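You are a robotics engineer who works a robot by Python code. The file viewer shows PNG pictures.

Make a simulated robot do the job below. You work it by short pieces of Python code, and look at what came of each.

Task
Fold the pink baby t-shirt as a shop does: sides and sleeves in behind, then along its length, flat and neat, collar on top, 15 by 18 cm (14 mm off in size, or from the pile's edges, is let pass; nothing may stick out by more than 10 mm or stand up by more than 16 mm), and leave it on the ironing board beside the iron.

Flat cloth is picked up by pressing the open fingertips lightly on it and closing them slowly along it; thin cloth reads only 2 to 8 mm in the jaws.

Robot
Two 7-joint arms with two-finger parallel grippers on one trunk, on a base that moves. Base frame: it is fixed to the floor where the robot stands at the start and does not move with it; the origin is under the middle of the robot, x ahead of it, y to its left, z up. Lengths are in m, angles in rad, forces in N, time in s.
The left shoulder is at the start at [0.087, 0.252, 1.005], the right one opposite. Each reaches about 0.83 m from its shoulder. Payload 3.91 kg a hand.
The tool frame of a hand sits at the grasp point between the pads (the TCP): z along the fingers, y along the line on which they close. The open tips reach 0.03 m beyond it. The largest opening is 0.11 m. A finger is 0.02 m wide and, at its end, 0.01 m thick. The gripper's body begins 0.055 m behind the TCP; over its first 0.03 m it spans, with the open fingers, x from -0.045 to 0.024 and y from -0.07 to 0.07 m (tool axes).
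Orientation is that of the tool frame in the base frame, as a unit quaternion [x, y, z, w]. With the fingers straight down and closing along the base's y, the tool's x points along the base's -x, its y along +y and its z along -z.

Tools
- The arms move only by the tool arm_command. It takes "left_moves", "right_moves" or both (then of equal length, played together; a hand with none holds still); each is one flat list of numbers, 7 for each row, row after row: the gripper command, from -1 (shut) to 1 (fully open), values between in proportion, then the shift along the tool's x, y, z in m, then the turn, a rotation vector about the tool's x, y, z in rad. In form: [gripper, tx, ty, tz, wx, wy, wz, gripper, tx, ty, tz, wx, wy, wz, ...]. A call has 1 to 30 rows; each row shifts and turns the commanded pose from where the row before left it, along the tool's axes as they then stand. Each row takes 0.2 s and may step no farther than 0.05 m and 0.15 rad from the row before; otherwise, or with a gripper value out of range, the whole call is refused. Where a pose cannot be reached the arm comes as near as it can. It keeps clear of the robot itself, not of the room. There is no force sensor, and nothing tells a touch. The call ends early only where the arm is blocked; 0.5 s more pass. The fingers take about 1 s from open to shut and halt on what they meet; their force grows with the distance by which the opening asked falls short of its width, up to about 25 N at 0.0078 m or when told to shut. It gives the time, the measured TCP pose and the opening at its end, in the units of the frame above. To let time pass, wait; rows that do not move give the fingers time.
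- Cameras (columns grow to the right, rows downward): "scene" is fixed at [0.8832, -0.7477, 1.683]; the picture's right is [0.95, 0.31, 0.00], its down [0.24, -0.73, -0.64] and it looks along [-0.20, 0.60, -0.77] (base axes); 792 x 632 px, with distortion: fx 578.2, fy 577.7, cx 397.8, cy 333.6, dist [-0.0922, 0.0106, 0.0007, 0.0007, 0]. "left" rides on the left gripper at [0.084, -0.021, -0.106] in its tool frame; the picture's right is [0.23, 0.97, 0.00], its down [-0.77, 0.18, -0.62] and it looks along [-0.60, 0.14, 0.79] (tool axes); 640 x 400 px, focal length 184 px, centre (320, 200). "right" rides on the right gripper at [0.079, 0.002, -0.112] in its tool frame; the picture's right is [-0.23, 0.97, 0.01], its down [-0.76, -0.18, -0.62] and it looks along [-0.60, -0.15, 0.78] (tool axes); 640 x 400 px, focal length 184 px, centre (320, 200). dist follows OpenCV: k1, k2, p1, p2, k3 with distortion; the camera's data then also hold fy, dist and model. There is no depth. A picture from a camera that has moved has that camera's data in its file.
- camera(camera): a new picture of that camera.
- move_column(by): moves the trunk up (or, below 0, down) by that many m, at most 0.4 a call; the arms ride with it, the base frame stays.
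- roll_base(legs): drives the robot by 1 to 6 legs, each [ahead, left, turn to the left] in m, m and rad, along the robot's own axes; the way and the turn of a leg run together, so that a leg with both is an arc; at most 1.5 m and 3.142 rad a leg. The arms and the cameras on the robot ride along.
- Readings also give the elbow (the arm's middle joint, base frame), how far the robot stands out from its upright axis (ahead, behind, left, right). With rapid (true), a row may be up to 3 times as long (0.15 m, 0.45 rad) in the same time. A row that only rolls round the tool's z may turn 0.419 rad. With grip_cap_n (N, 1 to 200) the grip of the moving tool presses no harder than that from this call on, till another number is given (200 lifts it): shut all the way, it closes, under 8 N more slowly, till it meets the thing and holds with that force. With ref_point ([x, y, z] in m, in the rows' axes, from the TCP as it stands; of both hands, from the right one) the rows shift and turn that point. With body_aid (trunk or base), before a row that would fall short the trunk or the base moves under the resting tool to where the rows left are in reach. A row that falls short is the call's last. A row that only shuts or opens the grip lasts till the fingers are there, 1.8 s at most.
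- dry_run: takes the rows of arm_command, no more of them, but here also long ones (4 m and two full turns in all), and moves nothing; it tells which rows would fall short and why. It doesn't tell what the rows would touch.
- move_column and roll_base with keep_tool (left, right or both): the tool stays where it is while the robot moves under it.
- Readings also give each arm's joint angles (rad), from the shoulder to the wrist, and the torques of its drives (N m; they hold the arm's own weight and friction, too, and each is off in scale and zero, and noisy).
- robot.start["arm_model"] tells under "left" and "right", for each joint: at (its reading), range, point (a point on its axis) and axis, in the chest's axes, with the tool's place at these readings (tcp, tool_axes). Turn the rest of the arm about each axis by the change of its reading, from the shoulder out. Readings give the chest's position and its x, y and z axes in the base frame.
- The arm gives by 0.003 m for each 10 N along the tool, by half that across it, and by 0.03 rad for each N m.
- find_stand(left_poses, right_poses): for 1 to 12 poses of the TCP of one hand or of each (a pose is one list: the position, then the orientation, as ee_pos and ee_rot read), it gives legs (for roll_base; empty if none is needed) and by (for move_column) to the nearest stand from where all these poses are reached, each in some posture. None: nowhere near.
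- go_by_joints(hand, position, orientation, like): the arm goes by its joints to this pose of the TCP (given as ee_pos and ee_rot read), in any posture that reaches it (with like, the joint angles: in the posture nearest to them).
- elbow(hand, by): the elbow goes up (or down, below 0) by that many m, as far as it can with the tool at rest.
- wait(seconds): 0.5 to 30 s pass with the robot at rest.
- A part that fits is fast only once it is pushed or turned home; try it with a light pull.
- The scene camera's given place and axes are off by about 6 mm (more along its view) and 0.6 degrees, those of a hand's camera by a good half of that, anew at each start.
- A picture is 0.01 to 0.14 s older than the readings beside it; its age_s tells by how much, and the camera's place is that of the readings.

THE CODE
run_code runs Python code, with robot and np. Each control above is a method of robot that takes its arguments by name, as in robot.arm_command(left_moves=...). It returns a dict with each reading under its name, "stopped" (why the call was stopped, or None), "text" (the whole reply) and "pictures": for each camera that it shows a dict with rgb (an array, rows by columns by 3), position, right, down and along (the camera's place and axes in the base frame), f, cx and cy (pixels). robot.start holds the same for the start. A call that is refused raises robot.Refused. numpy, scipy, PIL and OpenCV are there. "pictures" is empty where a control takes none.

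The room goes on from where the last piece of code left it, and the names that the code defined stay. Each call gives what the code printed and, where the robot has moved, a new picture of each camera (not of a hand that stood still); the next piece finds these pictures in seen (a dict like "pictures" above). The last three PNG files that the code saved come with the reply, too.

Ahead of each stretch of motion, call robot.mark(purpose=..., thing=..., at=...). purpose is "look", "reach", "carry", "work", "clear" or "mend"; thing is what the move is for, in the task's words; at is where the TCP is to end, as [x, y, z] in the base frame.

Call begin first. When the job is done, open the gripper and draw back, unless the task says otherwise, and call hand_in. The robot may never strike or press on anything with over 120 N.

Request:
begin()

```text
The code runs in /workdir/runs/start0.
t: 0.0
left_ee_pos: [0.439, 0.1476, 1.1728]
left_ee_rot: [0.0, 1.0, -0.001, 0.004]
left_width: 0.11
left_joint angles: [2.93, 0.504, -1.489, 1.489, -0.911, 2.012, -1.974]
left_joint torques: [14.56, -1.64, 5.07, -2.52, 0.12, 0.01, 0.03]
left_elbow: [0.3111, 0.3861, 1.213]
right_ee_pos: [0.4048, -0.1542, 1.1656]
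right_ee_rot: [0.001, 1.0, 0.004, 0.003]
right_width: 0.11
right_joint angles: [2.929, 0.571, -1.438, 1.634, -0.859, 1.998, -1.869]
right_joint torques: [13.58, -1.2, 5.73, -3.9, 0.03, -0.08, 0.12]
right_elbow: [0.303, -0.407, 1.208]
trunk travel left (down, up): [-0.264, 0.25]
robot x, y, heading: [0.0044, -0.001, 0.002]
stands out: [0.49, 0.32, 0.46, 0.48]
chest position: [0.0703, -0.0, 1.0168]
chest axes: [[0.8146, 0.0, -0.5801], [0.0, 1.0, 0.0], [0.5801, 0.0, 0.8146]]
at 0 s; pictures: scene, right, left
```

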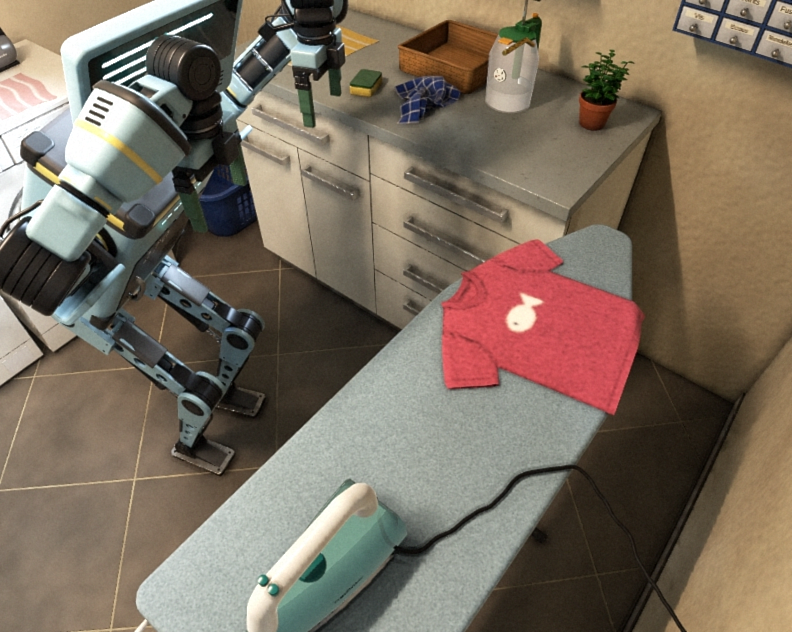

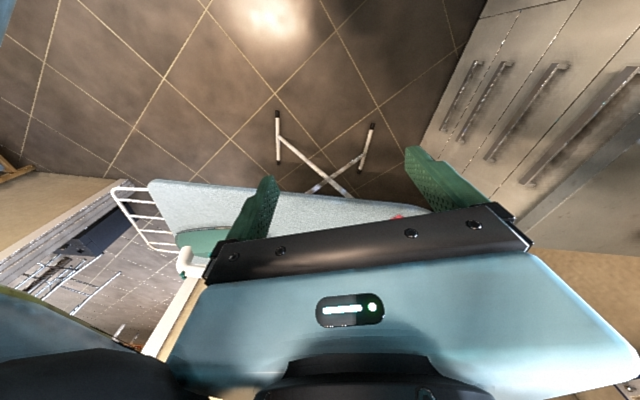

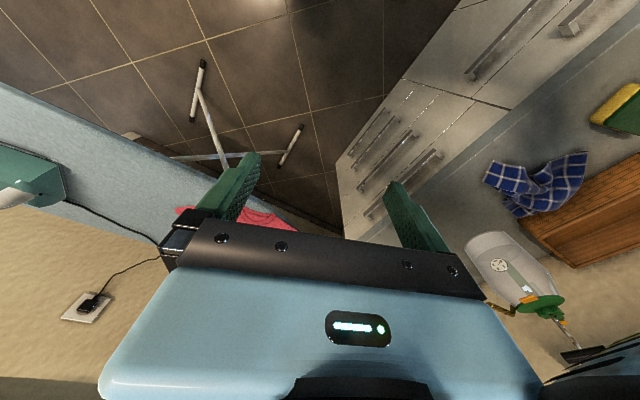

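```python
import pprint
s=robot.start
for k,v in s.items():
    if k not in('pictures','text'): print(k, v)
for c,p in s['pictures'].items():
    print(c,{k:v for k,v in p.items() if k!='rgb'})
from PIL import Image
im=Image.fromarray(s['pictures']['scene']['rgb'])
im.crop((410,210,680,440)).resize((1080,920),Image.LANCZOS).save('a.png')
print([m for m in dir(robot) if not m.startswith('_')])
```

```text
stopped None
t 0.0
left_ee_pos [0.439, 0.1476, 1.1728]
left_ee_rot [0.0, 1.0, -0.001, 0.004]
left_width 0.11
left_joint angles [2.93, 0.504, -1.489, 1.489, -0.911, 2.012, -1.974]
left_joint torques [14.56, -1.64, 5.07, -2.52, 0.12, 0.01, 0.03]
left_elbow [0.3111, 0.3861, 1.213]
right_ee_pos [0.4048, -0.1542, 1.1656]
right_ee_rot [0.001, 1.0, 0.004, 0.003]
right_width 0.11
right_joint angles [2.929, 0.571, -1.438, 1.634, -0.859, 1.998, -1.869]
right_joint torques [13.58, -1.2, 5.73, -3.9, 0.03, -0.08, 0.12]
right_elbow [0.303, -0.407, 1.208]
trunk travel left (down, up) [-0.264, 0.25]
robot x, y, heading [0.0044, -0.001, 0.002]
stands out [0.49, 0.32, 0.46, 0.48]
chest position [0.0703, -0.0, 1.0168]
chest axes [[0.8146, 0.0, -0.5801], [0.0, 1.0, 0.0], [0.5801, 0.0, 0.8146]]
arm_model {'left': {'at': [2.93023, 0.5037, -1.48859, 1.48894, -0.91176, 2.01306, -1.97449], 'range': [[-1.15192, 2.96706], [-0.40143, 2.56563], [-2.56563, 2.56563], [0.03491, 2.51327], [-2.86234, 2.86234], [-2.00713, 2.00713], [-3.00197, 3.00197]], 'point': [[0.02, 0.182, 0.0], [0.02, 0.252, 0.0], [0.0384, 0.3002, 0.0855], [0.0818, 0.3865, 0.2996], [0.0907, 0.3214, 0.3786], [0.0982, 0.1479, 0.4948], [0.1305, 0.1478, 0.4502]], 'axis': [[0.0, -1.0, 0.0], [-0.9777, 0.0, 0.2099], [-0.1838, -0.4827, -0.8563], [0.9827, -0.0718, -0.1704], [-0.0357, 0.8304, -0.5559], [0.7452, 0.3928, 0.5389], [-0.5865, 0.0016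, 0.8099]], 'slides': [False, False, False, False, False, False, False], 'tcp': [0.2096, 0.1476, 0.3409], 'tool_axes': [[-0.81, 0.0001, -0.5865], [0.001, 1.0, -0.0012], [0.5865, -0.0016, -0.8099]]}, 'right': {'at': [2.92919, 0.5716, -1.43745, 1.63328, -0.858, 1.9984, -1.86925], 'range': [[-1.15192, 2.96706], [-0.40143, 2.56563], [-2.56563, 2.56563], [0.03491, 2.51327], [-2.86234, 2.86234], [-2.00713, 2.00713], [-3.00197, 3.00197]], 'point': [[0.02, -0.182, 0.0], [0.02, -0.252, 0.0], [0.0377, -0.306, 0.0821], [0.0785, -0.407, 0.2902], [0.081, -0.3366, 0.365], [0.0751, -0.1557, 0.4693], [0.1073, -0.1553, 0.4247]], 'axis': [[0.0, -1.0, 0.0], [0.9775, 0.0, -0.2108], [0.1773, -0.541, 0.8222], [-0.984, -0.1119, 0.1385], [-0.0281, 0.8657, 0.4997], [-0.7766, 0.2959, -0.5562], [0.5844, 0.0083, -0.8114]], 'slides': [False, False, False, False, False, False, False], 'tcp': [0.1862, -0.1541, 0.3152], 'tool_axes': [[-0.8115, 0.0019, -0.5844], [-0.0033, 1.0, 0.0078], [0.5844, 0.0083, -0.8114]]}}
scene {'position': array([ 0.8832, -0.7477,  1.683 ]), 'right': array([0.9495, 0.3137, 0.    ]), 'down': array([ 0.2419, -0.7324, -0.6364]), 'along': array([-0.1996,  0.6043, -0.7713]), 'f': 578.2, 'cx': 397.8, 'cy': 333.6, 'fy': 577.7, 'dist': array([-0.0922,  0.0106,  0.0007,  0.0007,  0.    ]), 'model': 'radial', 'age_s': 0.101}
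right {'position': array([ 0.3251, -0.1533,  1.2768]), 'right': array([0.2333, 0.9724, 0.0021]), 'down': array([ 0.7588, -0.1834,  0.625 ]), 'along': array([ 0.6081, -0.1442, -0.7807]), 'f': 183.8, 'cx': 320.0, 'cy': 200.0, 'age_s': 0.028}
left {'position': array([0.3536, 0.1262, 1.2776]), 'right': array([-0.2262,  0.974 , -0.0042]), 'down': array([0.7605, 0.1793, 0.6241]), 'along': array([ 0.6086,  0.138 , -0.7814]), 'f': 183.8, 'cx': 320.0, 'cy': 200.0, 'age_s': 0.046}
['Refused', 'start']
at 0 s; pictures: a.png
```

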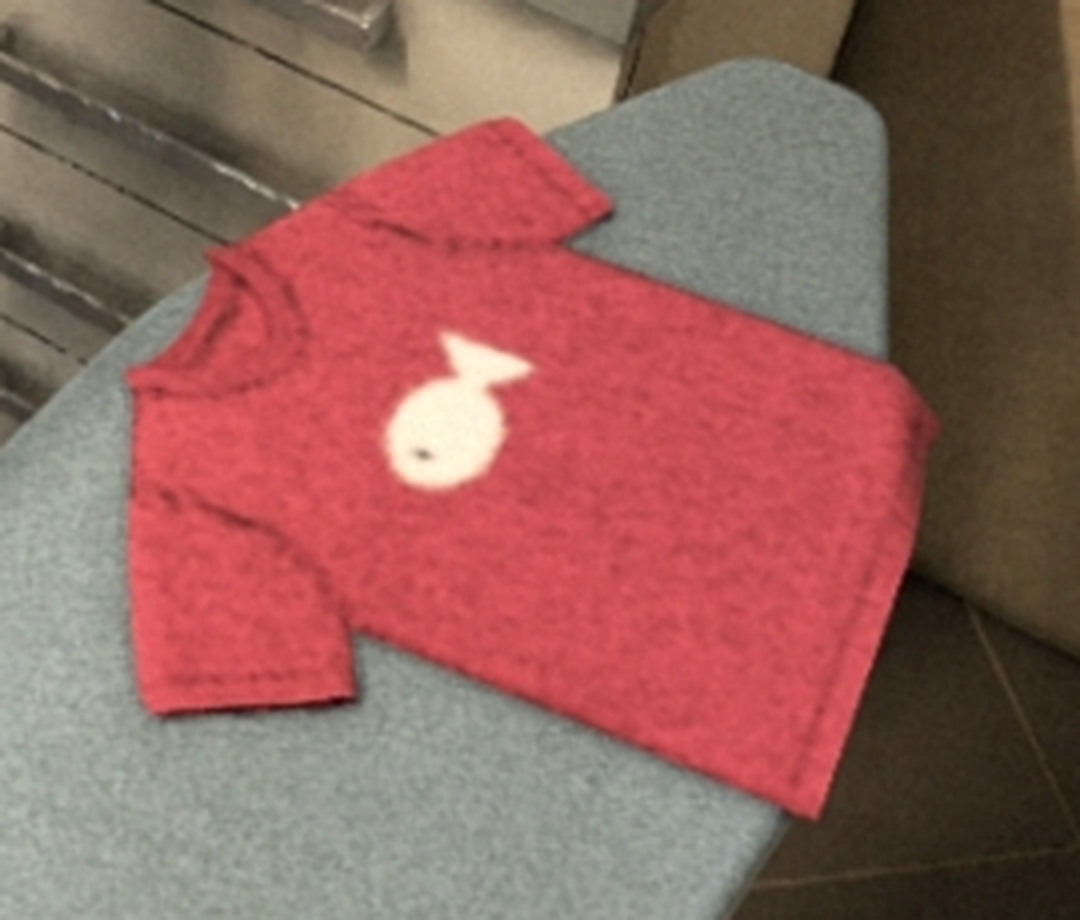

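```python
import cv2
from scipy.spatial.transform import Rotation as Rot
def ray(p,u,v):
    if 'dist' in p and p['dist'] is not None:
        K=np.array([[p['f'],0,p['cx']],[0,p.get('fy',p['f']),p['cy']],[0,0,1]])
        x,y=cv2.undistortPoints(np.array([[[u,v]]],float),K,np.array(p['dist'],float))[0,0]
    else:
        x=(u-p['cx'])/p['f'];y=(v-p['cy'])/p['f']
    d=np.array(p['right'])*x+np.array(p['down'])*y+np.array(p['along'])
    return np.array(p['position']),d/np.linalg.norm(d)
def onz(p,u,v,z):
    o,d=ray(p,u,v); return o+d*(z-o[2])/d[2]
def proj(p,P):
    P=np.atleast_2d(P)-np.array(p['position'])
    x=P@np.array(p['right']);y=P@np.array(p['down']);z=P@np.array(p['along'])
    x=x/z;y=y/z
    if 'dist' in p and p['dist'] is not None:
        k1,k2,p1,p2,k3=p['dist'];r2=x*x+y*y
        c=1+k1*r2+k2*r2*r2+k3*r2**3
        x,y=x*c+2*p1*x*y+p2*(r2+2*x*x),y*c+p1*(r2+2*y*y)+2*p2*x*y
    return np.stack([x*p['f']+p['cx'],y*p.get('fy',p['f'])+p['cy']],-1)
def tri(obs):
    A=np.zeros((3,3));b=np.zeros(3)
    rs=[ray(*o) for o in obs]
    for o,d in rs:
        M=np.eye(3)-np.outer(d,d);A+=M;b+=M@o
    X=np.linalg.solve(A,b)
    return X,[np.linalg.norm(np.cross(X-o,d)) for o,d in rs]
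def crop(p,box,k,name):
    Image.fromarray(p['rgb']).crop(box).resize(((box[2]-box[0])*k,(box[3]-box[1])*k),Image.BICUBIC).save(name)
P0=s['pictures']
crop(P0['left'],(0,70,340,330),3,'a.png')
crop(P0['right'],(90,150,450,300),3,'b.png')
crop(P0['scene'],(120,420,620,632),2,'c.png')
```

```text
at 0 s; pictures: a.png, b.png, c.png
```

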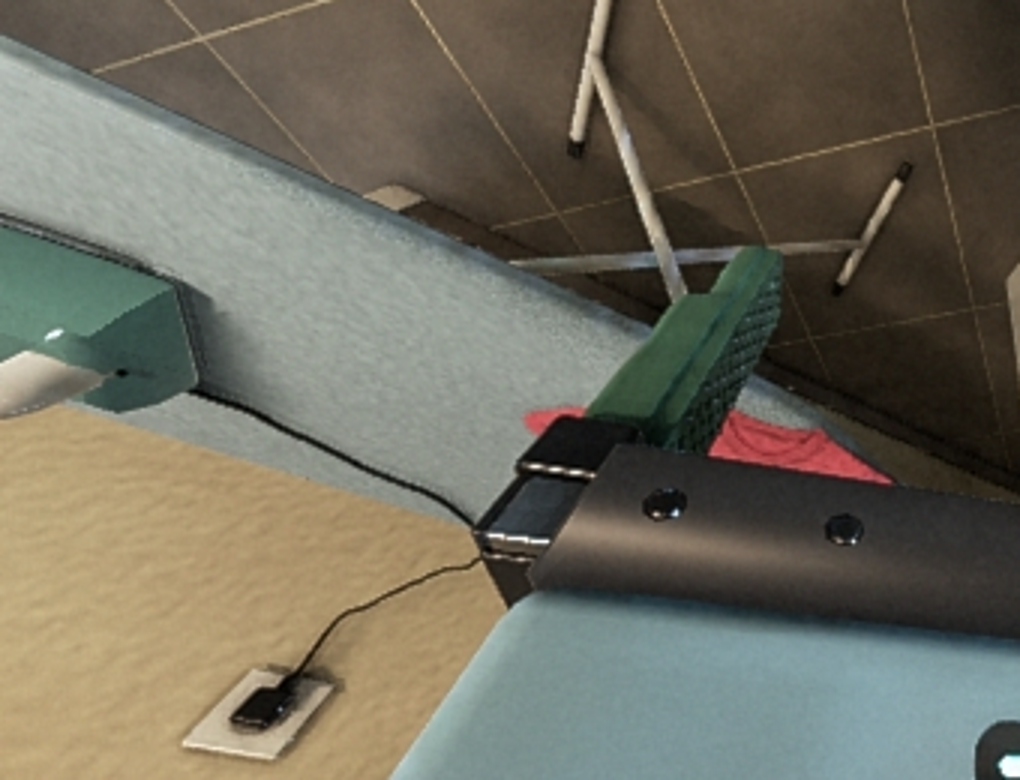

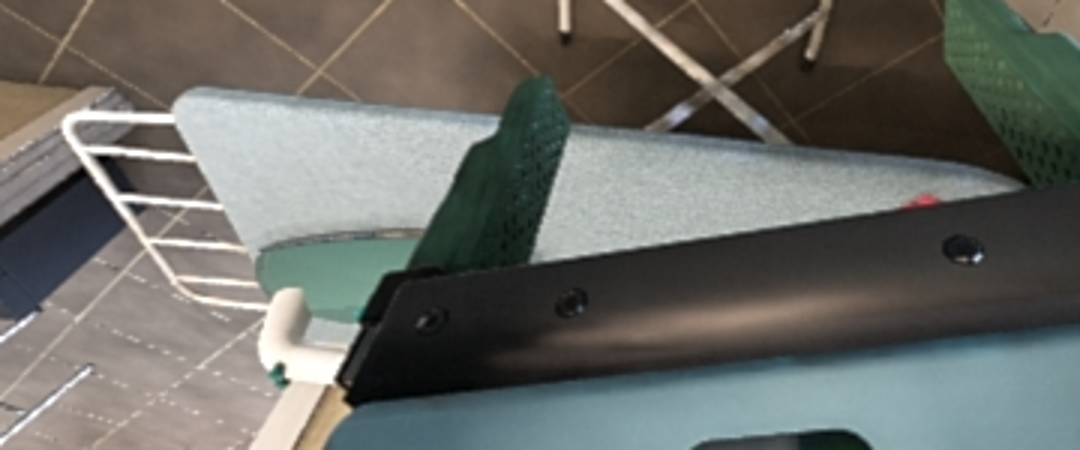

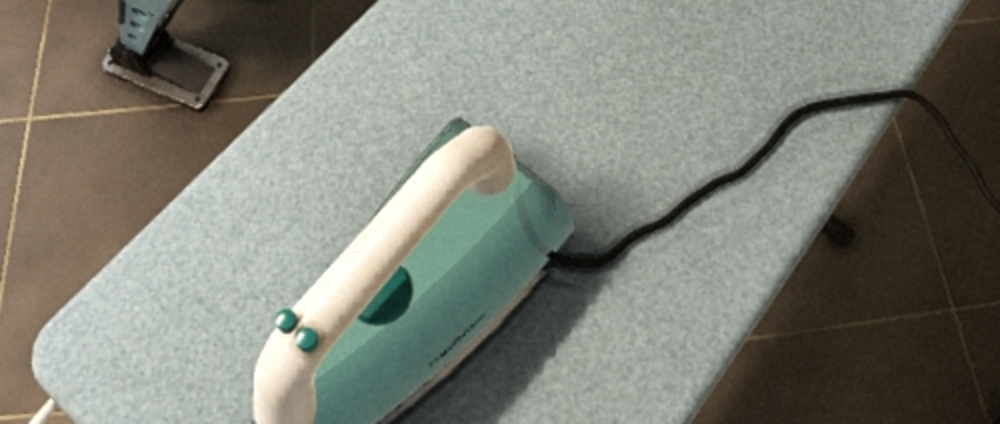

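```python
S=P0['scene'];L=P0['left'];R=P0['right']
print(tri([(S,442,303.75),(L,245,206.7)]))
print(tri([(S,461.75,273),(L,274,213.3)]))
print(tri([(S,448,388),(L,175.7,209.3)]))
print(tri([(S,120+40/2,420+335/2),(R,90+185/3,150+92/3)]))
print(tri([(S,442,303.75),(R,90+930/3,150+196/3)]))
from PIL import ImageDraw
def topview(p,z,xr=(0.45,1.2),yr=(-0.7,0.55),res=0.001,name=None,grid=0.05,pts=None):
    # image: up = +x, left = +y
    xs=np.arange(xr[1],xr[0],-res);ys=np.arange(yr[1],yr[0],-res)
    X,Y=np.meshgrid(xs,ys,indexing='ij')
    PP=np.stack([X.ravel(),Y.ravel(),np.full(X.size,z)],-1)
    uv=proj(p,PP)
    beh=((PP-np.array(p['position']))@np.array(p['along']))<0.01
    uv[beh]=-100
    uv=uv.reshape(X.shape+(2,)).astype(np.float32)
    img=cv2.remap(p['rgb'],uv[...,0],uv[...,1],cv2.INTER_CUBIC)
    if name:
        I=Image.fromarray(img).convert('RGBA');O=Image.new('RGBA',I.size,(0,0,0,0));d=ImageDraw.Draw(O)
        if grid:
            for x in np.arange(np.ceil(xr[0]/grid)*grid,xr[1],grid):
                r=(xr[1]-x)/res;d.line([(0,r),(I.size[0],r)],fill=(255,255,0,70));d.text((2,r),'%.2f'%x,fill=(255,255,0,255))
            for y in np.arange(np.ceil(yr[0]/grid)*grid,yr[1],grid):
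                c=(yr[1]-y)/res;d.line([(c,0),(c,I.size[1])],fill=(255,255,0,70));d.text((c+2,2),'%.2f'%y,fill=(255,255,0,255))
        if pts is not None:
            for poly in pts:
                q=[((yr[1]-a[1])/res,(xr[1]-a[0])/res) for a in poly]
                if len(q)>1:d.line(q,fill=(0,255,255,255))
                for c,r in q:d.ellipse([c-2,r-2,c+2,r+2],outline=(0,0,255,255))
        Image.alpha_composite(I,O).convert('RGB').save(name)
    return img
```

```text
(array([ 0.7343677 , -0.01161663,  0.87456521]), [np.float64(0.006691763733836043), np.float64(0.006691763733836055)])
(array([0.74643089, 0.07477362, 0.87526873]), [np.float64(0.0011914575165991779), np.float64(0.0011914575165990582)])
(array([ 0.79259142, -0.20339712,  0.87949393]), [np.float64(0.0007223968844137558), np.float64(0.0007223968844135844)])
(array([ 0.47684972, -0.65017792,  0.86346396]), [np.float64(0.002312397221888449), np.float64(0.002312397221888364)])
(array([ 0.73400196, -0.01842269,  0.8851782 ]), [np.float64(0.007430837160867661), np.float64(0.007430837160867777)])
at 0 s; pictures: none, as the robot has not moved
```

```python
topview(S,0.872,xr=(0.42,1.25),yr=(-0.72,0.45),res=0.001,name='a.png')
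topview(S,0.875,xr=(0.68,1.18),yr=(-0.3,0.3),res=0.0005,name='b.png')
pts={'collarR':(128,375),'collarL':(207,252),'slvR_out':(152,712),'slvR_in':(357,697),'pitR':(352,625),'hemR':(817,818),'hemL':(938,425),'pitL':(562,247),'slvL_in':(615,208),'slvL_out':(508,117),'shR':(133,490),'shL':(325,198)}
for k,(u,v) in pts.items(): print(k,onz(S,410+u/4-.5,210+v/4-.5,0.875).round(3))
```

```text
collarR [ 0.729 -0.018  0.875]
collarL [0.744 0.075 0.875]
slvR_out [ 0.791 -0.2    0.875]
slvR_in [ 0.871 -0.166  0.875]
pitR [ 0.861 -0.129  0.875]
hemR [ 1.065 -0.166  0.875]
hemL [1.102 0.073 0.875]
pitL [0.913 0.135 0.875]
slvL_in [0.935 0.173 0.875]
slvL_out [0.871 0.225 0.875]
shR [ 0.75  -0.085  0.875]
shL [0.792 0.132 0.875]
at 0 s; pictures: a.png, b.png
```

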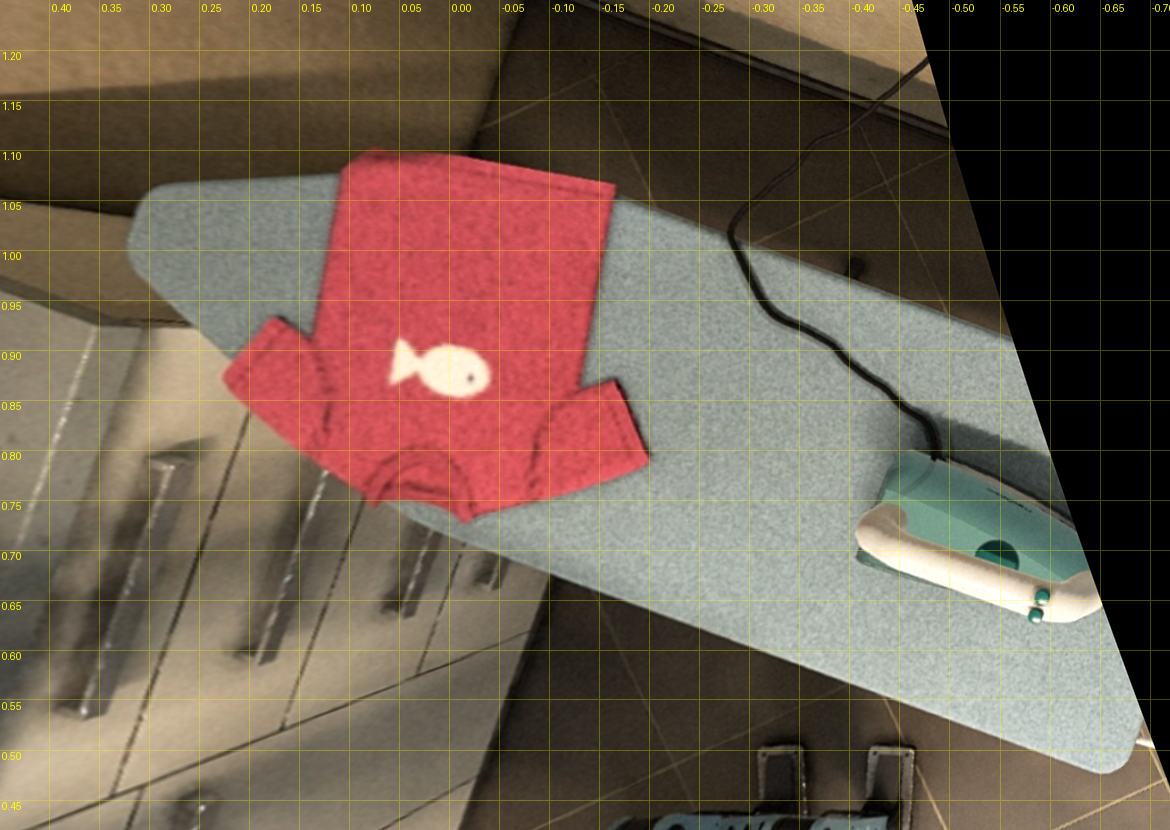

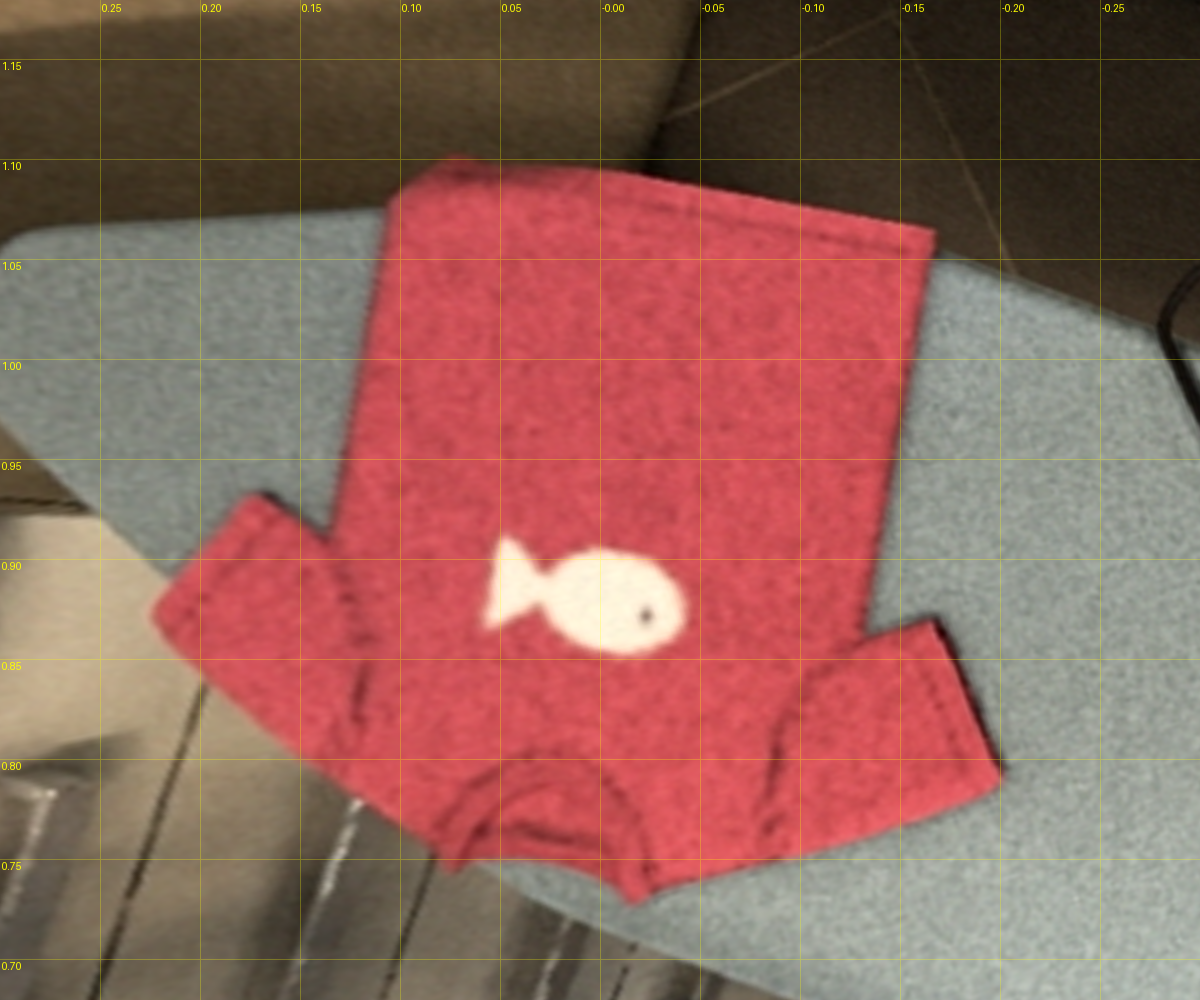

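```python
import time
ZB=0.872
n1=onz(S,170,555,ZB);n2=onz(S,420,311,ZB);f1=onz(S,470,626,ZB);f2=onz(S,600,427,ZB)
print(n1,n2,f1,f2)
for p,q in((n1,n2),(f1,f2)):
    d=q-p;print(np.degrees(np.arctan2(d[0],d[1])))
th=np.radians(-20.0)
C=np.array([np.cos(th),np.sin(th),0]);A=np.array([-np.sin(th),np.cos(th),0]);Z=np.array([0,0,1.])
def ca(P): P=np.array(P);return np.round([P@C,P@A,P[2]],4)
def W(c,a,z): return c*C+a*A+z*Z
print('edges',ca(n1),ca(n2),ca(f1),ca(f2))
print('feet R cam',[ca(onz(R,u,v,0.015)) for u,v in((277,111),(279,163),(373,123),(359,173))])
print('feet L cam',[ca(onz(L,u,v,0.015)) for u,v in((204,60),(191,122),(303,125),(279,167))])
print('counter',[ca(onz(S,u,v,0.9)) for u,v in((568,218),(370,130),(245,85))])
print('cab floor',[ca(onz(S,u,v,0.0)) for u,v in((400,328),(265,248))])
print('cord',[ca(onz(S,u,v,ZB+.003)) for u,v in((400,550),(425,548),(460,522),(495,500),(520,476),(570,466))])
print('iron',[ca(onz(S,u,v,ZB+.03)) for u,v in((349,480),(407,530))])
print('robot feet',[ca(onz(S,u,v,0.02)) for u,v in((235,452),(220,474),(265,397),(255,415),(172,452))])
for k,(u,v) in pts.items(): print(k,ca(onz(S,410+u/4-.5,210+v/4-.5,0.875)))
def topCA(p,z,cr=(0.6,1.15),ar=(-0.25,0.65),res=0.001,name=None,grid=0.05,polys=None):
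    q=dict(p)
    M=np.array([C,A,Z])
    for k in('position','right','down','along'): q[k]=M@np.array(p[k])
    return topview(q,z,cr,ar,res,name,grid,polys)
topCA(S,ZB,name='a.png',res=0.00075)
```

```text
[ 0.49484119 -0.59831705  0.872     ] [ 0.69565811 -0.04686224  0.872     ] [ 0.91797044 -0.55292478  0.872     ] [ 1.04655291 -0.19604191  0.872     ]
20.00952130405376
19.8137466635429
edges [ 0.6696 -0.393   0.872 ] [0.6697 0.1939 0.872 ] [ 1.0517 -0.2056  0.872 ] [1.0505 0.1737 0.872 ]
feet R cam [array([ 0.6741, -0.2682,  0.015 ]), array([ 1.0394, -0.2648,  0.015 ]), array([0.6765, 0.3576, 0.015 ]), array([1.0564, 0.3585, 0.015 ])]
feet L cam [array([ 0.6631, -0.2814,  0.015 ]), array([ 1.0521, -0.2834,  0.015 ]), array([0.6653, 0.3437, 0.015 ]), array([1.0376, 0.3442, 0.015 ])]
counter [array([0.772 , 0.5827, 0.9   ]), array([0.2179, 0.5859, 0.9   ]), array([-0.2209,  0.5559,  0.9   ])]
cab floor [array([0.2149, 0.7165, 0.    ]), array([-0.5252,  0.711 ,  0.    ])]
cord [array([ 0.918 , -0.1833,  0.875 ]), array([ 0.9438, -0.1594,  0.875 ]), array([ 0.9608, -0.0979,  0.875 ]), array([ 0.9825, -0.0384,  0.875 ]), array([0.9917, 0.0176, 0.875 ]), array([1.0445, 0.0795, 0.875 ])]
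iron [array([ 0.802 , -0.1558,  0.902 ]), array([ 0.914 , -0.1626,  0.902 ])]
robot feet [array([ 0.1303, -0.0367,  0.02  ]), array([ 0.1513, -0.1193,  0.02  ]), array([0.0523, 0.1716, 0.02  ]), array([0.0785, 0.1002, 0.02  ]), array([-0.0308, -0.1675,  0.02  ])]
collarR [0.6914 0.2327 0.875 ]
collarL [0.674  0.3249 0.875 ]
slvR_out [0.8113 0.0822 0.875 ]
slvR_in [0.8753 0.1423 0.875 ]
pitR [0.8534 0.1732 0.875 ]
hemR [1.0579 0.2083 0.875 ]
hemL [1.0108 0.4457 0.875 ]
pitL [0.8116 0.4392 0.875 ]
slvL_in [0.8192 0.4818 0.875 ]
slvL_out [0.7416 0.5089 0.875 ]
shR [0.7344 0.1764 0.875 ]
shL [0.6991 0.3949 0.875 ]
at 0 s; pictures: a.png
```

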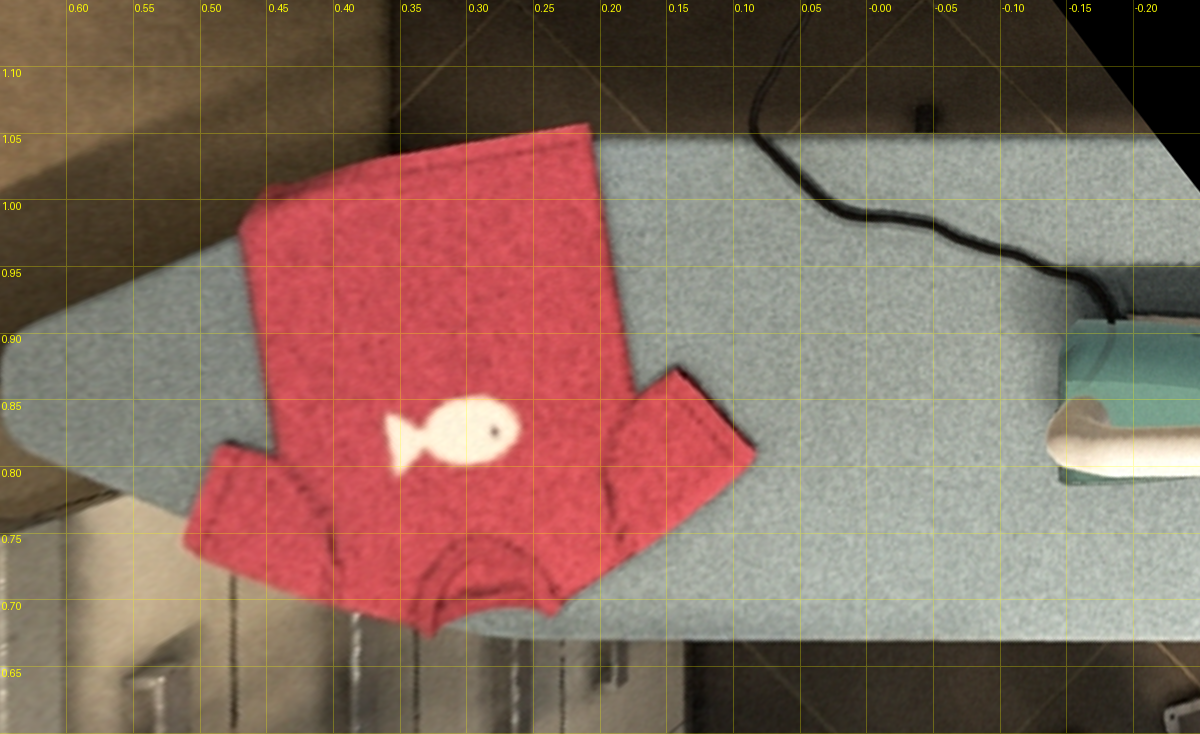

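```python
from scipy.optimize import least_squares
AM=s['arm_model']
def fk_chest(h,q,allp=False):
    m=AM[h];Rm=np.eye(3);t=np.zeros(3);ps=[]
    for i in range(7):
        ax=np.array(m['axis'][i]);ax=ax/np.linalg.norm(ax);p=np.array(m['point'][i])
        ps.append(Rm@p+t)
        r=Rot.from_rotvec(ax*(q[i]-m['at'][i])).as_matrix()
        t=t+Rm@(p-r@p);Rm=Rm@r
    T=np.array(m['tool_axes']).T
    if allp: return Rm@np.array(m['tcp'])+t,Rm@T,ps
    return Rm@np.array(m['tcp'])+t,Rm@T
def chest(r): return np.array(r['chest position']),np.array(r['chest axes']).T
cp,cR=chest(s)
for h in('left','right'):
    p,Rm=fk_chest(h,s[h+'_joint angles']);print(cR@p+cp,Rot.from_matrix(cR@Rm).as_quat())
    print(np.round([cR@x+cp for x in fk_chest(h,s[h+'_joint angles'],True)[2]],3))
def down(yaw_deg):
    # fingers down, yaw relative to base
    return (Rot.from_euler('z',yaw_deg,degrees=True)*Rot.from_quat([0,1,0,0]))
def pose7(P,Rr): return list(map(float,P))+list(map(float,Rr.as_quat()))
zt=ZB+0.03
lp=[pose7(W(0.815,0.10,zt),down(170)),pose7(W(0.75,0.26,1.33),down(70)),pose7(W(0.95,0.26,1.0),down(70)),pose7(W(0.67,0.26,zt),down(70)),pose7(W(0.80,0.35,zt),down(160))]
rp=[pose7(W(1.03,0.22,zt),down(-10)),pose7(W(0.75,0.02,1.25),down(-110)),pose7(W(0.95,0.02,1.0),down(-110)),pose7(W(0.73,0.02,zt),down(-110)),pose7(W(0.92,0.35,zt),down(-20))]
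r=robot.find_stand(left_poses=lp,right_poses=rp);print(r['text'])
```

```text
[0.43886551 0.14751256 1.17274155] [-2.35975296e-04  9.99992439e-01 -1.35885166e-03  3.63585383e-03]
[[0.087 0.182 1.005]
 [0.087 0.252 1.005]
 [0.151 0.3   1.064]
 [0.311 0.387 1.213]
 [0.364 0.322 1.272]
 [0.438 0.148 1.363]
 [0.438 0.148 1.308]]
[ 0.40495782 -0.15388883  1.16519719] [9.55238927e-04 9.99988818e-01 3.56791366e-03 2.95333884e-03]
[[ 0.087 -0.182  1.005]
 [ 0.087 -0.252  1.005]
 [ 0.149 -0.306  1.062]
 [ 0.303 -0.407  1.208]
 [ 0.348 -0.336  1.267]
 [ 0.404 -0.155  1.355]
 [ 0.404 -0.155  1.3  ]]
legs: None
by: None
at 0 s; pictures: scene
```

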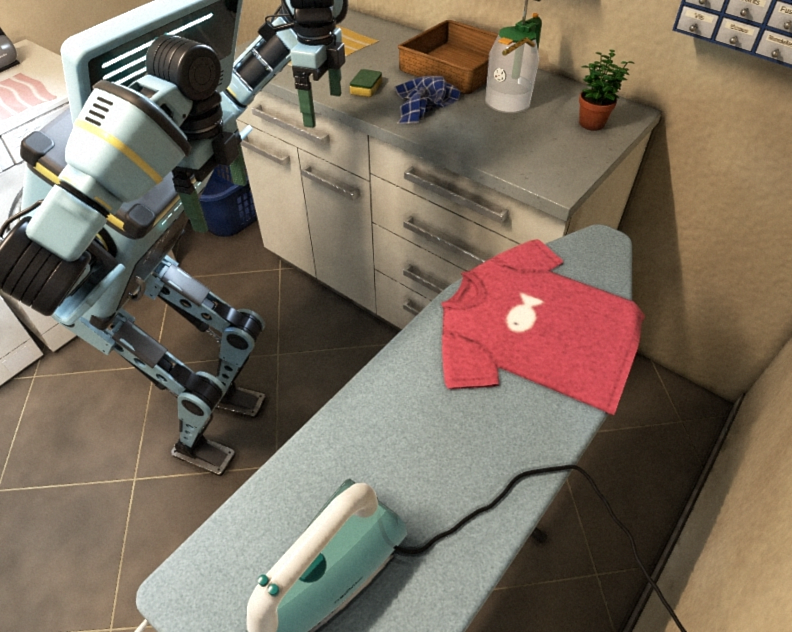

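```python
def ik(h,P,Rr,cp,cR,q0=None,tries=8,margin=0.03,seed=0):
    lo,hi=np.array(AM[h]['range']).T;lo=lo+margin;hi=hi-margin
    Pt=cR.T@(np.array(P)-cp);Rt=cR.T@Rr.as_matrix()
    rng=np.random.default_rng(seed);best=None
    mid=(lo+hi)/2;half=(hi-lo)/2
    for k in range(tries):
        qq=np.clip(q0,lo+1e-4,hi-1e-4) if (k==0 and q0 is not None) else rng.uniform(lo,hi)
        def f(q):
            p,Rm=fk_chest(h,q)
            return np.r_[(p-Pt)*10,Rot.from_matrix(Rt.T@Rm).as_rotvec()*2,0.02*((q-mid)/half)**3]
        r=least_squares(f,qq,bounds=(lo,hi),max_nfev=60)
        e=np.linalg.norm(r.fun[:6])
        if best is None or e<best[0]:best=(e,r.x)
        if e<0.01:break
    return best
def mkchest(c,a,z,pitch,dx=0.05,head=-20):
    Rz=Rot.from_euler('z',head,degrees=True).as_matrix()
    return W(c,a,z)+Rz@[dx,0,0],Rz@Rot.from_euler('y',pitch,degrees=True).as_matrix()
t0=time.time()
for (c,a,z,pt) in[(0.42,0.17,1.25,0),(0.42,0.17,1.22,20),(0.42,0.17,1.25,35)]:
    cp_,cR_=mkchest(c,a,z,pt);print(c,a,z,pt)
    for h,ps in(('left',lp),('right',rp)):
        for p in ps:
            e,q=ik(h,p[:3],Rot.from_quat(p[3:]),cp_,cR_,q0=[1.5,0.8,-1.2,1.4,-0.8,1.2,-1],tries=3)
            print(h,ca(p[:3]),round(e,3),q.round(2))
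print(time.time()-t0)
```

```text
0.42 0.17 1.25 0
left [0.815 0.1   0.902] 0.0 [ 1.33  0.02 -1.8   1.63 -1.83  1.36  1.83]
left [0.75 0.26 1.33] 0.0 [ 2.38  0.52 -1.57  1.95 -0.77  1.67 -0.09]
left [0.95 0.26 1.  ] 0.0 [ 1.59  0.41 -1.78  1.59 -1.55  1.37 -0.39]
left [0.67  0.26  0.902] 0.0 [ 1.29  0.44 -1.97  2.4  -2.13  1.43  0.48]
left [0.8   0.35  0.902] 0.0 [ 1.25  0.8  -1.74  2.16 -1.99  1.37  1.42]
right [1.03  0.22  0.902] 0.002 [ 1.3  -0.29 -1.63  0.42 -1.7   1.34 -2.58]
right [0.75 0.02 1.25] 0.0 [ 2.25  0.74 -1.62  2.23 -0.93  1.59 -0.09]
right [0.95 0.02 1.  ] 0.0 [ 1.58  0.57 -1.77  1.67 -1.58  1.38 -0.47]
right [0.73  0.02  0.902] 0.0 [ 1.24  0.73 -1.84  2.34 -2.09  1.41  0.12]
right [0.92  0.35  0.902] 0.117 [ 1.22 -0.37 -1.57  0.78  1.24 -1.39  1.18]
0.42 0.17 1.22 20
left [0.815 0.1   0.902] 0.0 [ 1.78  0.03 -1.79  1.67 -1.74  1.37  1.85]
left [0.75 0.26 1.33] 0.0 [ 2.63  0.48 -1.39  1.85 -0.79  1.84 -0.03]
left [0.95 0.26 1.  ] 0.0 [ 2.    0.41 -1.75  1.6  -1.5   1.42 -0.4 ]
left [0.67  0.26  0.902] 0.0 [ 1.76  0.43 -1.95  2.46 -2.01  1.41  0.52]
left [0.8   0.35  0.902] 0.0 [ 1.7   0.82 -1.74  2.21 -1.89  1.4   1.44]
right [1.03  0.22  0.902] 0.001 [ 1.72 -0.23 -1.65  0.57 -1.65  1.39 -2.51]
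right [0.75 0.02 1.25] 0.0 [ 2.51  0.71 -1.43  2.14 -0.9   1.75 -0.05]
right [0.95 0.02 1.  ] 0.0 [ 2.    0.57 -1.74  1.68 -1.52  1.43 -0.47]
right [0.73  0.02  0.902] 0.0 [ 1.7   0.73 -1.83  2.4  -1.98  1.42  0.15]
right [0.92  0.35  0.902] 0.081 [ 1.64 -0.37 -1.57  0.81  1.31 -1.44  1.2 ]
0.42 0.17 1.25 35
left [0.815 0.1   0.902] 0.0 [ 1.95  0.03 -1.77  1.63 -1.82  1.38  1.82]
left [0.75 0.26 1.33] 0.0 [ 2.74  0.47 -1.26  1.91 -0.88  1.88  0.06]
left [0.95 0.26 1.  ] 0.0 [ 2.17  0.41 -1.7   1.58 -1.58  1.44 -0.4 ]
left [0.67  0.26  0.902] 0.0 [ 1.91  0.45 -1.94  2.41 -2.1   1.44  0.47]
left [0.8   0.35  0.902] 0.0 [ 1.87  0.81 -1.71  2.17 -1.96  1.4   1.41]
right [1.03  0.22  0.902] 0.002 [ 1.93 -0.29 -1.62  0.42 -1.69  1.36 -2.59]
right [0.75 0.02 1.25] 0.0 [ 2.6   0.71 -1.31  2.19 -0.99  1.79  0.02]
right [0.95 0.02 1.  ] 0.0 [ 2.16  0.57 -1.68  1.66 -1.6   1.45 -0.48]
right [0.73  0.02  0.902] 0.0 [ 1.86  0.73 -1.81  2.35 -2.06  1.43  0.11]
right [0.92  0.35  0.902] 0.115 [ 1.85 -0.37 -1.57  0.79  1.26 -1.4   1.18]
1.3516149520874023
at 0 s; pictures: none, as the robot has not moved
```

```python
for nm,o in dict(sponge=[(S,365,82),(L,618,105)],cap=[(S,520,33),(L,540,303)],label=[(S,500,74),(L,499,265)]).items():
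    X,e=tri(o);print(nm,ca(X),np.round(e,3))
for z in(0.8,0.85,0.9):
    print(z,[ca(onz(S,u,v,z)) for u,v in((568,218),(370,130),(595,125))],[ca(onz(L,u,v,z)) for u,v in((420,183),(560,90))])
print(W(0.44,0.20,0))
crop(S,(0,0,330,500),2,'a.png')
```

```text
sponge [0.0486 0.7572 0.8994] [0.009 0.009]
cap [0.3999 0.9701 1.0726] [0.003 0.003]
label [0.4015 0.8895 0.9928] [0.003 0.003]
0.8 [array([0.732 , 0.7083, 0.8   ]), array([0.107 , 0.7118, 0.8   ]), array([0.5963, 1.1477, 0.8   ])] [array([0.3841, 0.6675, 0.8   ]), array([0.0509, 0.7233, 0.8   ])]
0.85 [array([0.752 , 0.6455, 0.85  ]), array([0.1625, 0.6488, 0.85  ]), array([0.624, 1.06 , 0.85 ])] [array([0.3742, 0.6227, 0.85  ]), array([0.0758, 0.6727, 0.85  ])]
0.9 [array([0.772 , 0.5827, 0.9   ]), array([0.2179, 0.5859, 0.9   ]), array([0.6517, 0.9724, 0.9   ])] [array([0.3642, 0.5779, 0.9   ]), array([0.1008, 0.622 , 0.9   ])]
[0.48186878 0.03744966 0.        ]
at 0 s; pictures: a.png
```

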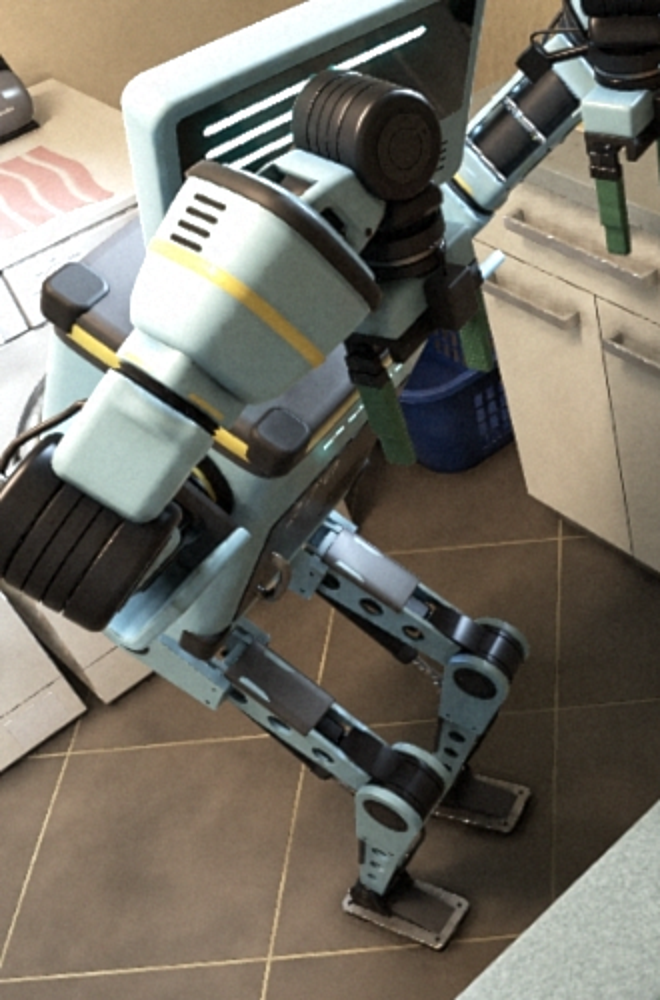

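```python
def show(r):
    for k in('stopped','t','left_ee_pos','left_ee_rot','left_width','left_joint angles','right_ee_pos','right_ee_rot','right_width','right_joint angles','robot x, y, heading','stands out','chest position','chest axes','trunk travel left (down, up)'):
        if k in r: print(k,r[k])
robot.mark(purpose='reach',thing='pink baby t-shirt',at=[0.44,0.15,1.17])
r=robot.move_column(by=0.22,keep_tool='both');print(r['text'])
```

```text
t: 4.0
left_ee_pos: [0.4387, 0.1475, 1.1723]
left_ee_rot: [0.0, 1.0, -0.001, 0.003]
left_width: 0.11
left_joint angles: [2.306, 0.607, -1.787, 1.812, -1.182, 1.541, -1.984]
left_joint torques: [16.36, -1.66, 6.88, -1.97, 0.11, 0.02, 0.11]
left_elbow: [0.2889, 0.4179, 1.358]
right_ee_pos: [0.4047, -0.154, 1.1645]
right_ee_rot: [0.0, 1.0, 0.003, 0.003]
right_width: 0.11
right_joint angles: [2.307, 0.675, -1.768, 1.96, -1.189, 1.529, -1.901]
right_joint torques: [15.68, -0.69, 7.82, -2.54, 0.03, -0.05, 0.02]
right_elbow: [0.278, -0.4369, 1.3541]
trunk travel left (down, up): [-0.484, 0.03]
robot x, y, heading: [0.0044, -0.001, 0.002]
stands out: [0.49, 0.28, 0.49, 0.51]
chest position: [0.0085, 0.0001, 1.235]
chest axes: [[0.9681, 0.0, -0.2508], [0.0, 1.0, 0.0], [0.2508, 0.0, 0.9681]]
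at 4 s; pictures: scene
```

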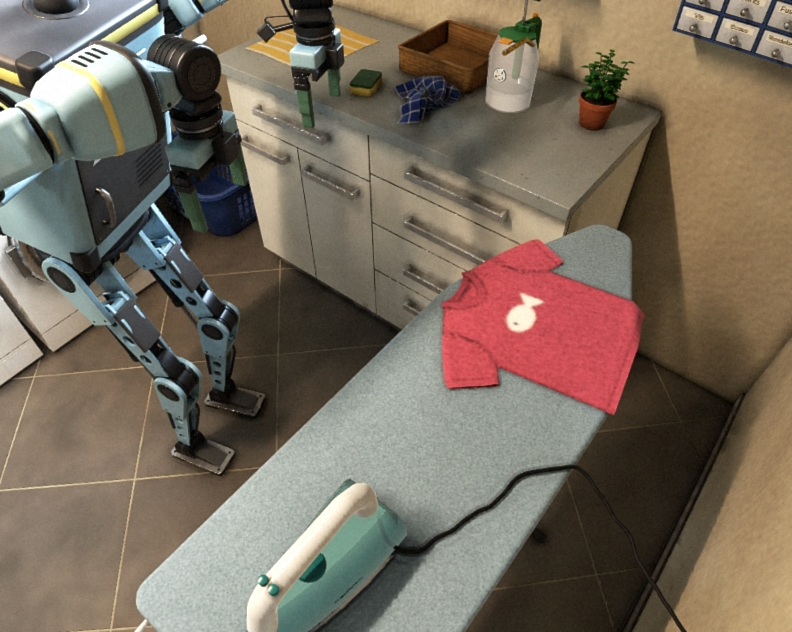

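```python
def leg_to(r,P,head):
    x,y,h=r['robot x, y, heading'];dth=head-h
    d=np.array(P[:2])-[x,y];an=h+dth/2
    v=np.array([[np.cos(an),np.sin(an)],[-np.sin(an),np.cos(an)]])@d/np.sinc(dth/2/np.pi)
    return [float(v[0]),float(v[1]),float(dth)]
lg=leg_to(r,W(0.475,0.20,0),np.radians(-20));print(lg)
robot.mark(purpose='reach',thing='pink baby t-shirt',at=list(W(0.91,0.35,1.17)))
r=robot.roll_base(legs=[lg]);print(r['text'])
print(ca(list(r['robot x, y, heading'][:2])+[0]),ca(r['left_ee_pos']),ca(r['right_ee_pos']))
```

```text
[0.5006881928149945, 0.11478993160219661, -0.3510658503988659]
t: 7.4
left_ee_pos: [0.97, 0.0126, 1.1725]
left_ee_rot: [0.174, 0.985, -0.001, 0.003]
left_width: 0.11
left_joint angles: [2.307, 0.609, -1.785, 1.813, -1.182, 1.541, -1.984]
left_joint torques: [17.51, -1.39, 7.0, -1.64, 0.16, 0.12, 0.04]
left_elbow: [0.921, 0.319, 1.359]
right_ee_pos: [0.8341, -0.2591, 1.1648]
right_ee_rot: [0.175, 0.984, 0.002, 0.004]
right_width: 0.11
right_joint angles: [2.309, 0.675, -1.766, 1.96, -1.187, 1.529, -1.901]
right_joint torques: [16.02, -1.19, 8.17, -2.71, 0.11, 0.05, 0.06]
right_elbow: [0.6173, -0.4811, 1.354]
trunk travel left (down, up): [-0.483, 0.031]
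robot x, y, heading: [0.5069, 0.0245, -0.349]
stands out: [0.49, 0.28, 0.49, 0.51]
chest position: [0.5157, 0.0219, 1.2349]
chest axes: [[0.9086, -0.3332, -0.2517], [0.3443, 0.9389, -0.0001], [0.2364, -0.0866, 0.9678]]
[0.468  0.1964 0.    ] [0.9072 0.3436 1.1725] [0.8724 0.0418 1.1648]
at 7 s; pictures: scene, right, left
```

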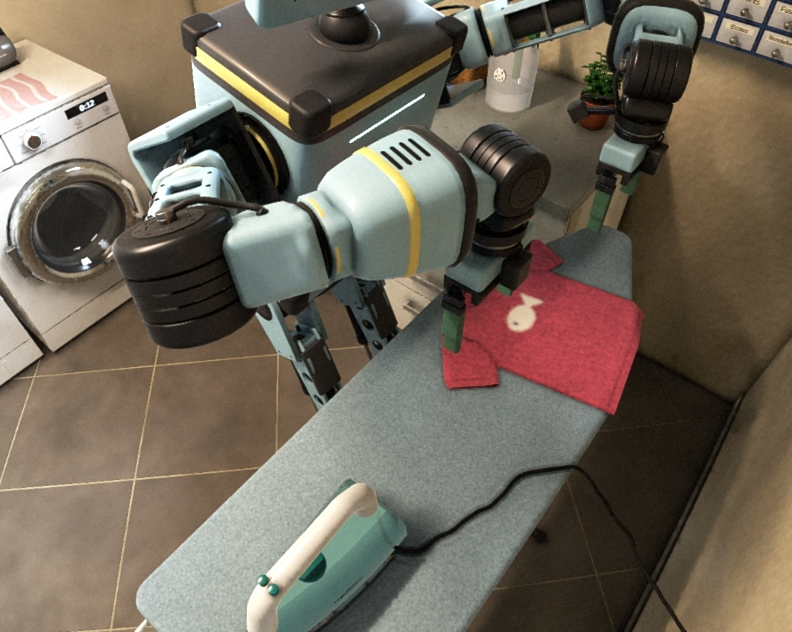

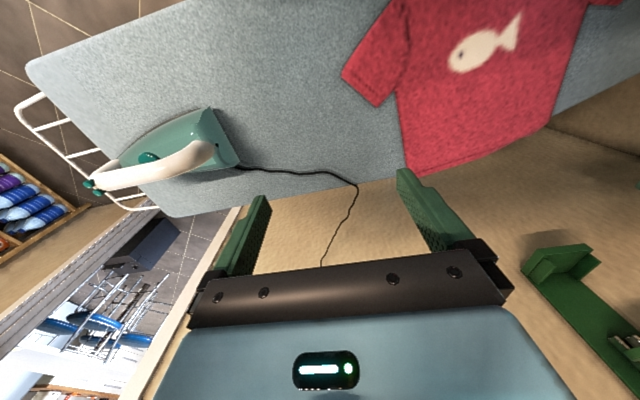

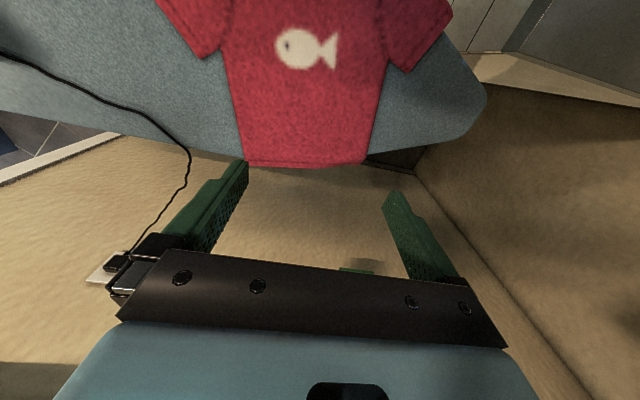

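```python
P1=dict(seen)
for c in('left','right'): print({k:v for k,v in P1[c].items() if k!='rgb'})
def centroid(p,guess,rad=45):
    im=p['rgb'].astype(float);u0,v0=guess
    sub=im[max(v0-rad,0):v0+rad,u0-rad:u0+rad]
    m=((sub[...,1]>0.6*sub[...,1].max()+20)&(sub[...,0]>sub[...,2]+8)).astype(np.uint8)
    n,lab,st,ce=cv2.connectedComponentsWithStats(m);i=1+np.argmax(st[1:,4])
    vv,uu=np.nonzero(lab==i);return uu+u0-rad,vv+max(v0-rad,0)
for z in(0.862,0.867,0.872,0.877,0.882):
    out=[]
    for p,g in((S,(523,314)),(P1['left'],(305,48)),(P1['right'],(483,45))):
        im=topCA(p,z,cr=(0.76,0.89),ar=(0.23,0.39),res=0.0005).astype(float)
        g_=im[...,1];m=g_>(np.percentile(g_,97)+np.median(g_))/2
        vv,uu=np.nonzero(m);out.append((round(0.89-vv.mean()*.0005,4),round(0.39-uu.mean()*.0005,4),m.sum()))
    print(z,[tuple(map(float,o)) for o in out])
topCA(P1['left'],0.875,cr=(0.65,1.1),ar=(0.0,0.55),res=0.0005,name='a.png')
topCA(P1['right'],0.875,cr=(0.65,1.1),ar=(0.0,0.55),res=0.0005,name='b.png')
X,e=tri([(P1['right'],590,246),(P1['left'],345,270)]);print(ca(X),e)
```

```text
{'position': array([0.8842, 0.0255, 1.2624]), 'right': array([ 1.209e-01,  9.927e-01, -9.000e-04]), 'down': array([ 0.7768, -0.0941,  0.6227]), 'along': array([ 0.6181, -0.0761, -0.7825]), 'f': 183.8, 'cx': 320.0, 'cy': 200.0, 'age_s': 0.027}
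{'position': array([ 0.7525, -0.2182,  1.2659]), 'right': array([0.5516, 0.8341, 0.0039]), 'down': array([ 0.652 , -0.4341,  0.6216]), 'along': array([ 0.5203, -0.3404, -0.7833]), 'f': 183.8, 'cx': 320.0, 'cy': 200.0, 'age_s': 0.042}
0.862 [(0.822, 0.3177, 15223.0), (0.8231, 0.2998, 15302.0), (0.8383, 0.3206, 15734.0)]
0.867 [(0.8236, 0.3133, 15027.0), (0.8231, 0.3, 14914.0), (0.8376, 0.3173, 15336.0)]
0.872 [(0.8252, 0.3089, 14848.0), (0.8231, 0.3004, 14527.0), (0.8369, 0.314, 14961.0)]
0.877 [(0.8269, 0.3046, 14664.0), (0.8231, 0.3008, 14161.0), (0.8362, 0.3106, 14580.0)]
0.882 [(0.8285, 0.3002, 14483.0), (0.823, 0.3011, 13864.0), (0.8355, 0.3073, 14206.0)]
[1.1466 0.4525 1.0624] [np.float64(0.0036393513442562757), np.float64(0.003639351344255999)]
at 7 s; pictures: a.png, b.png
```

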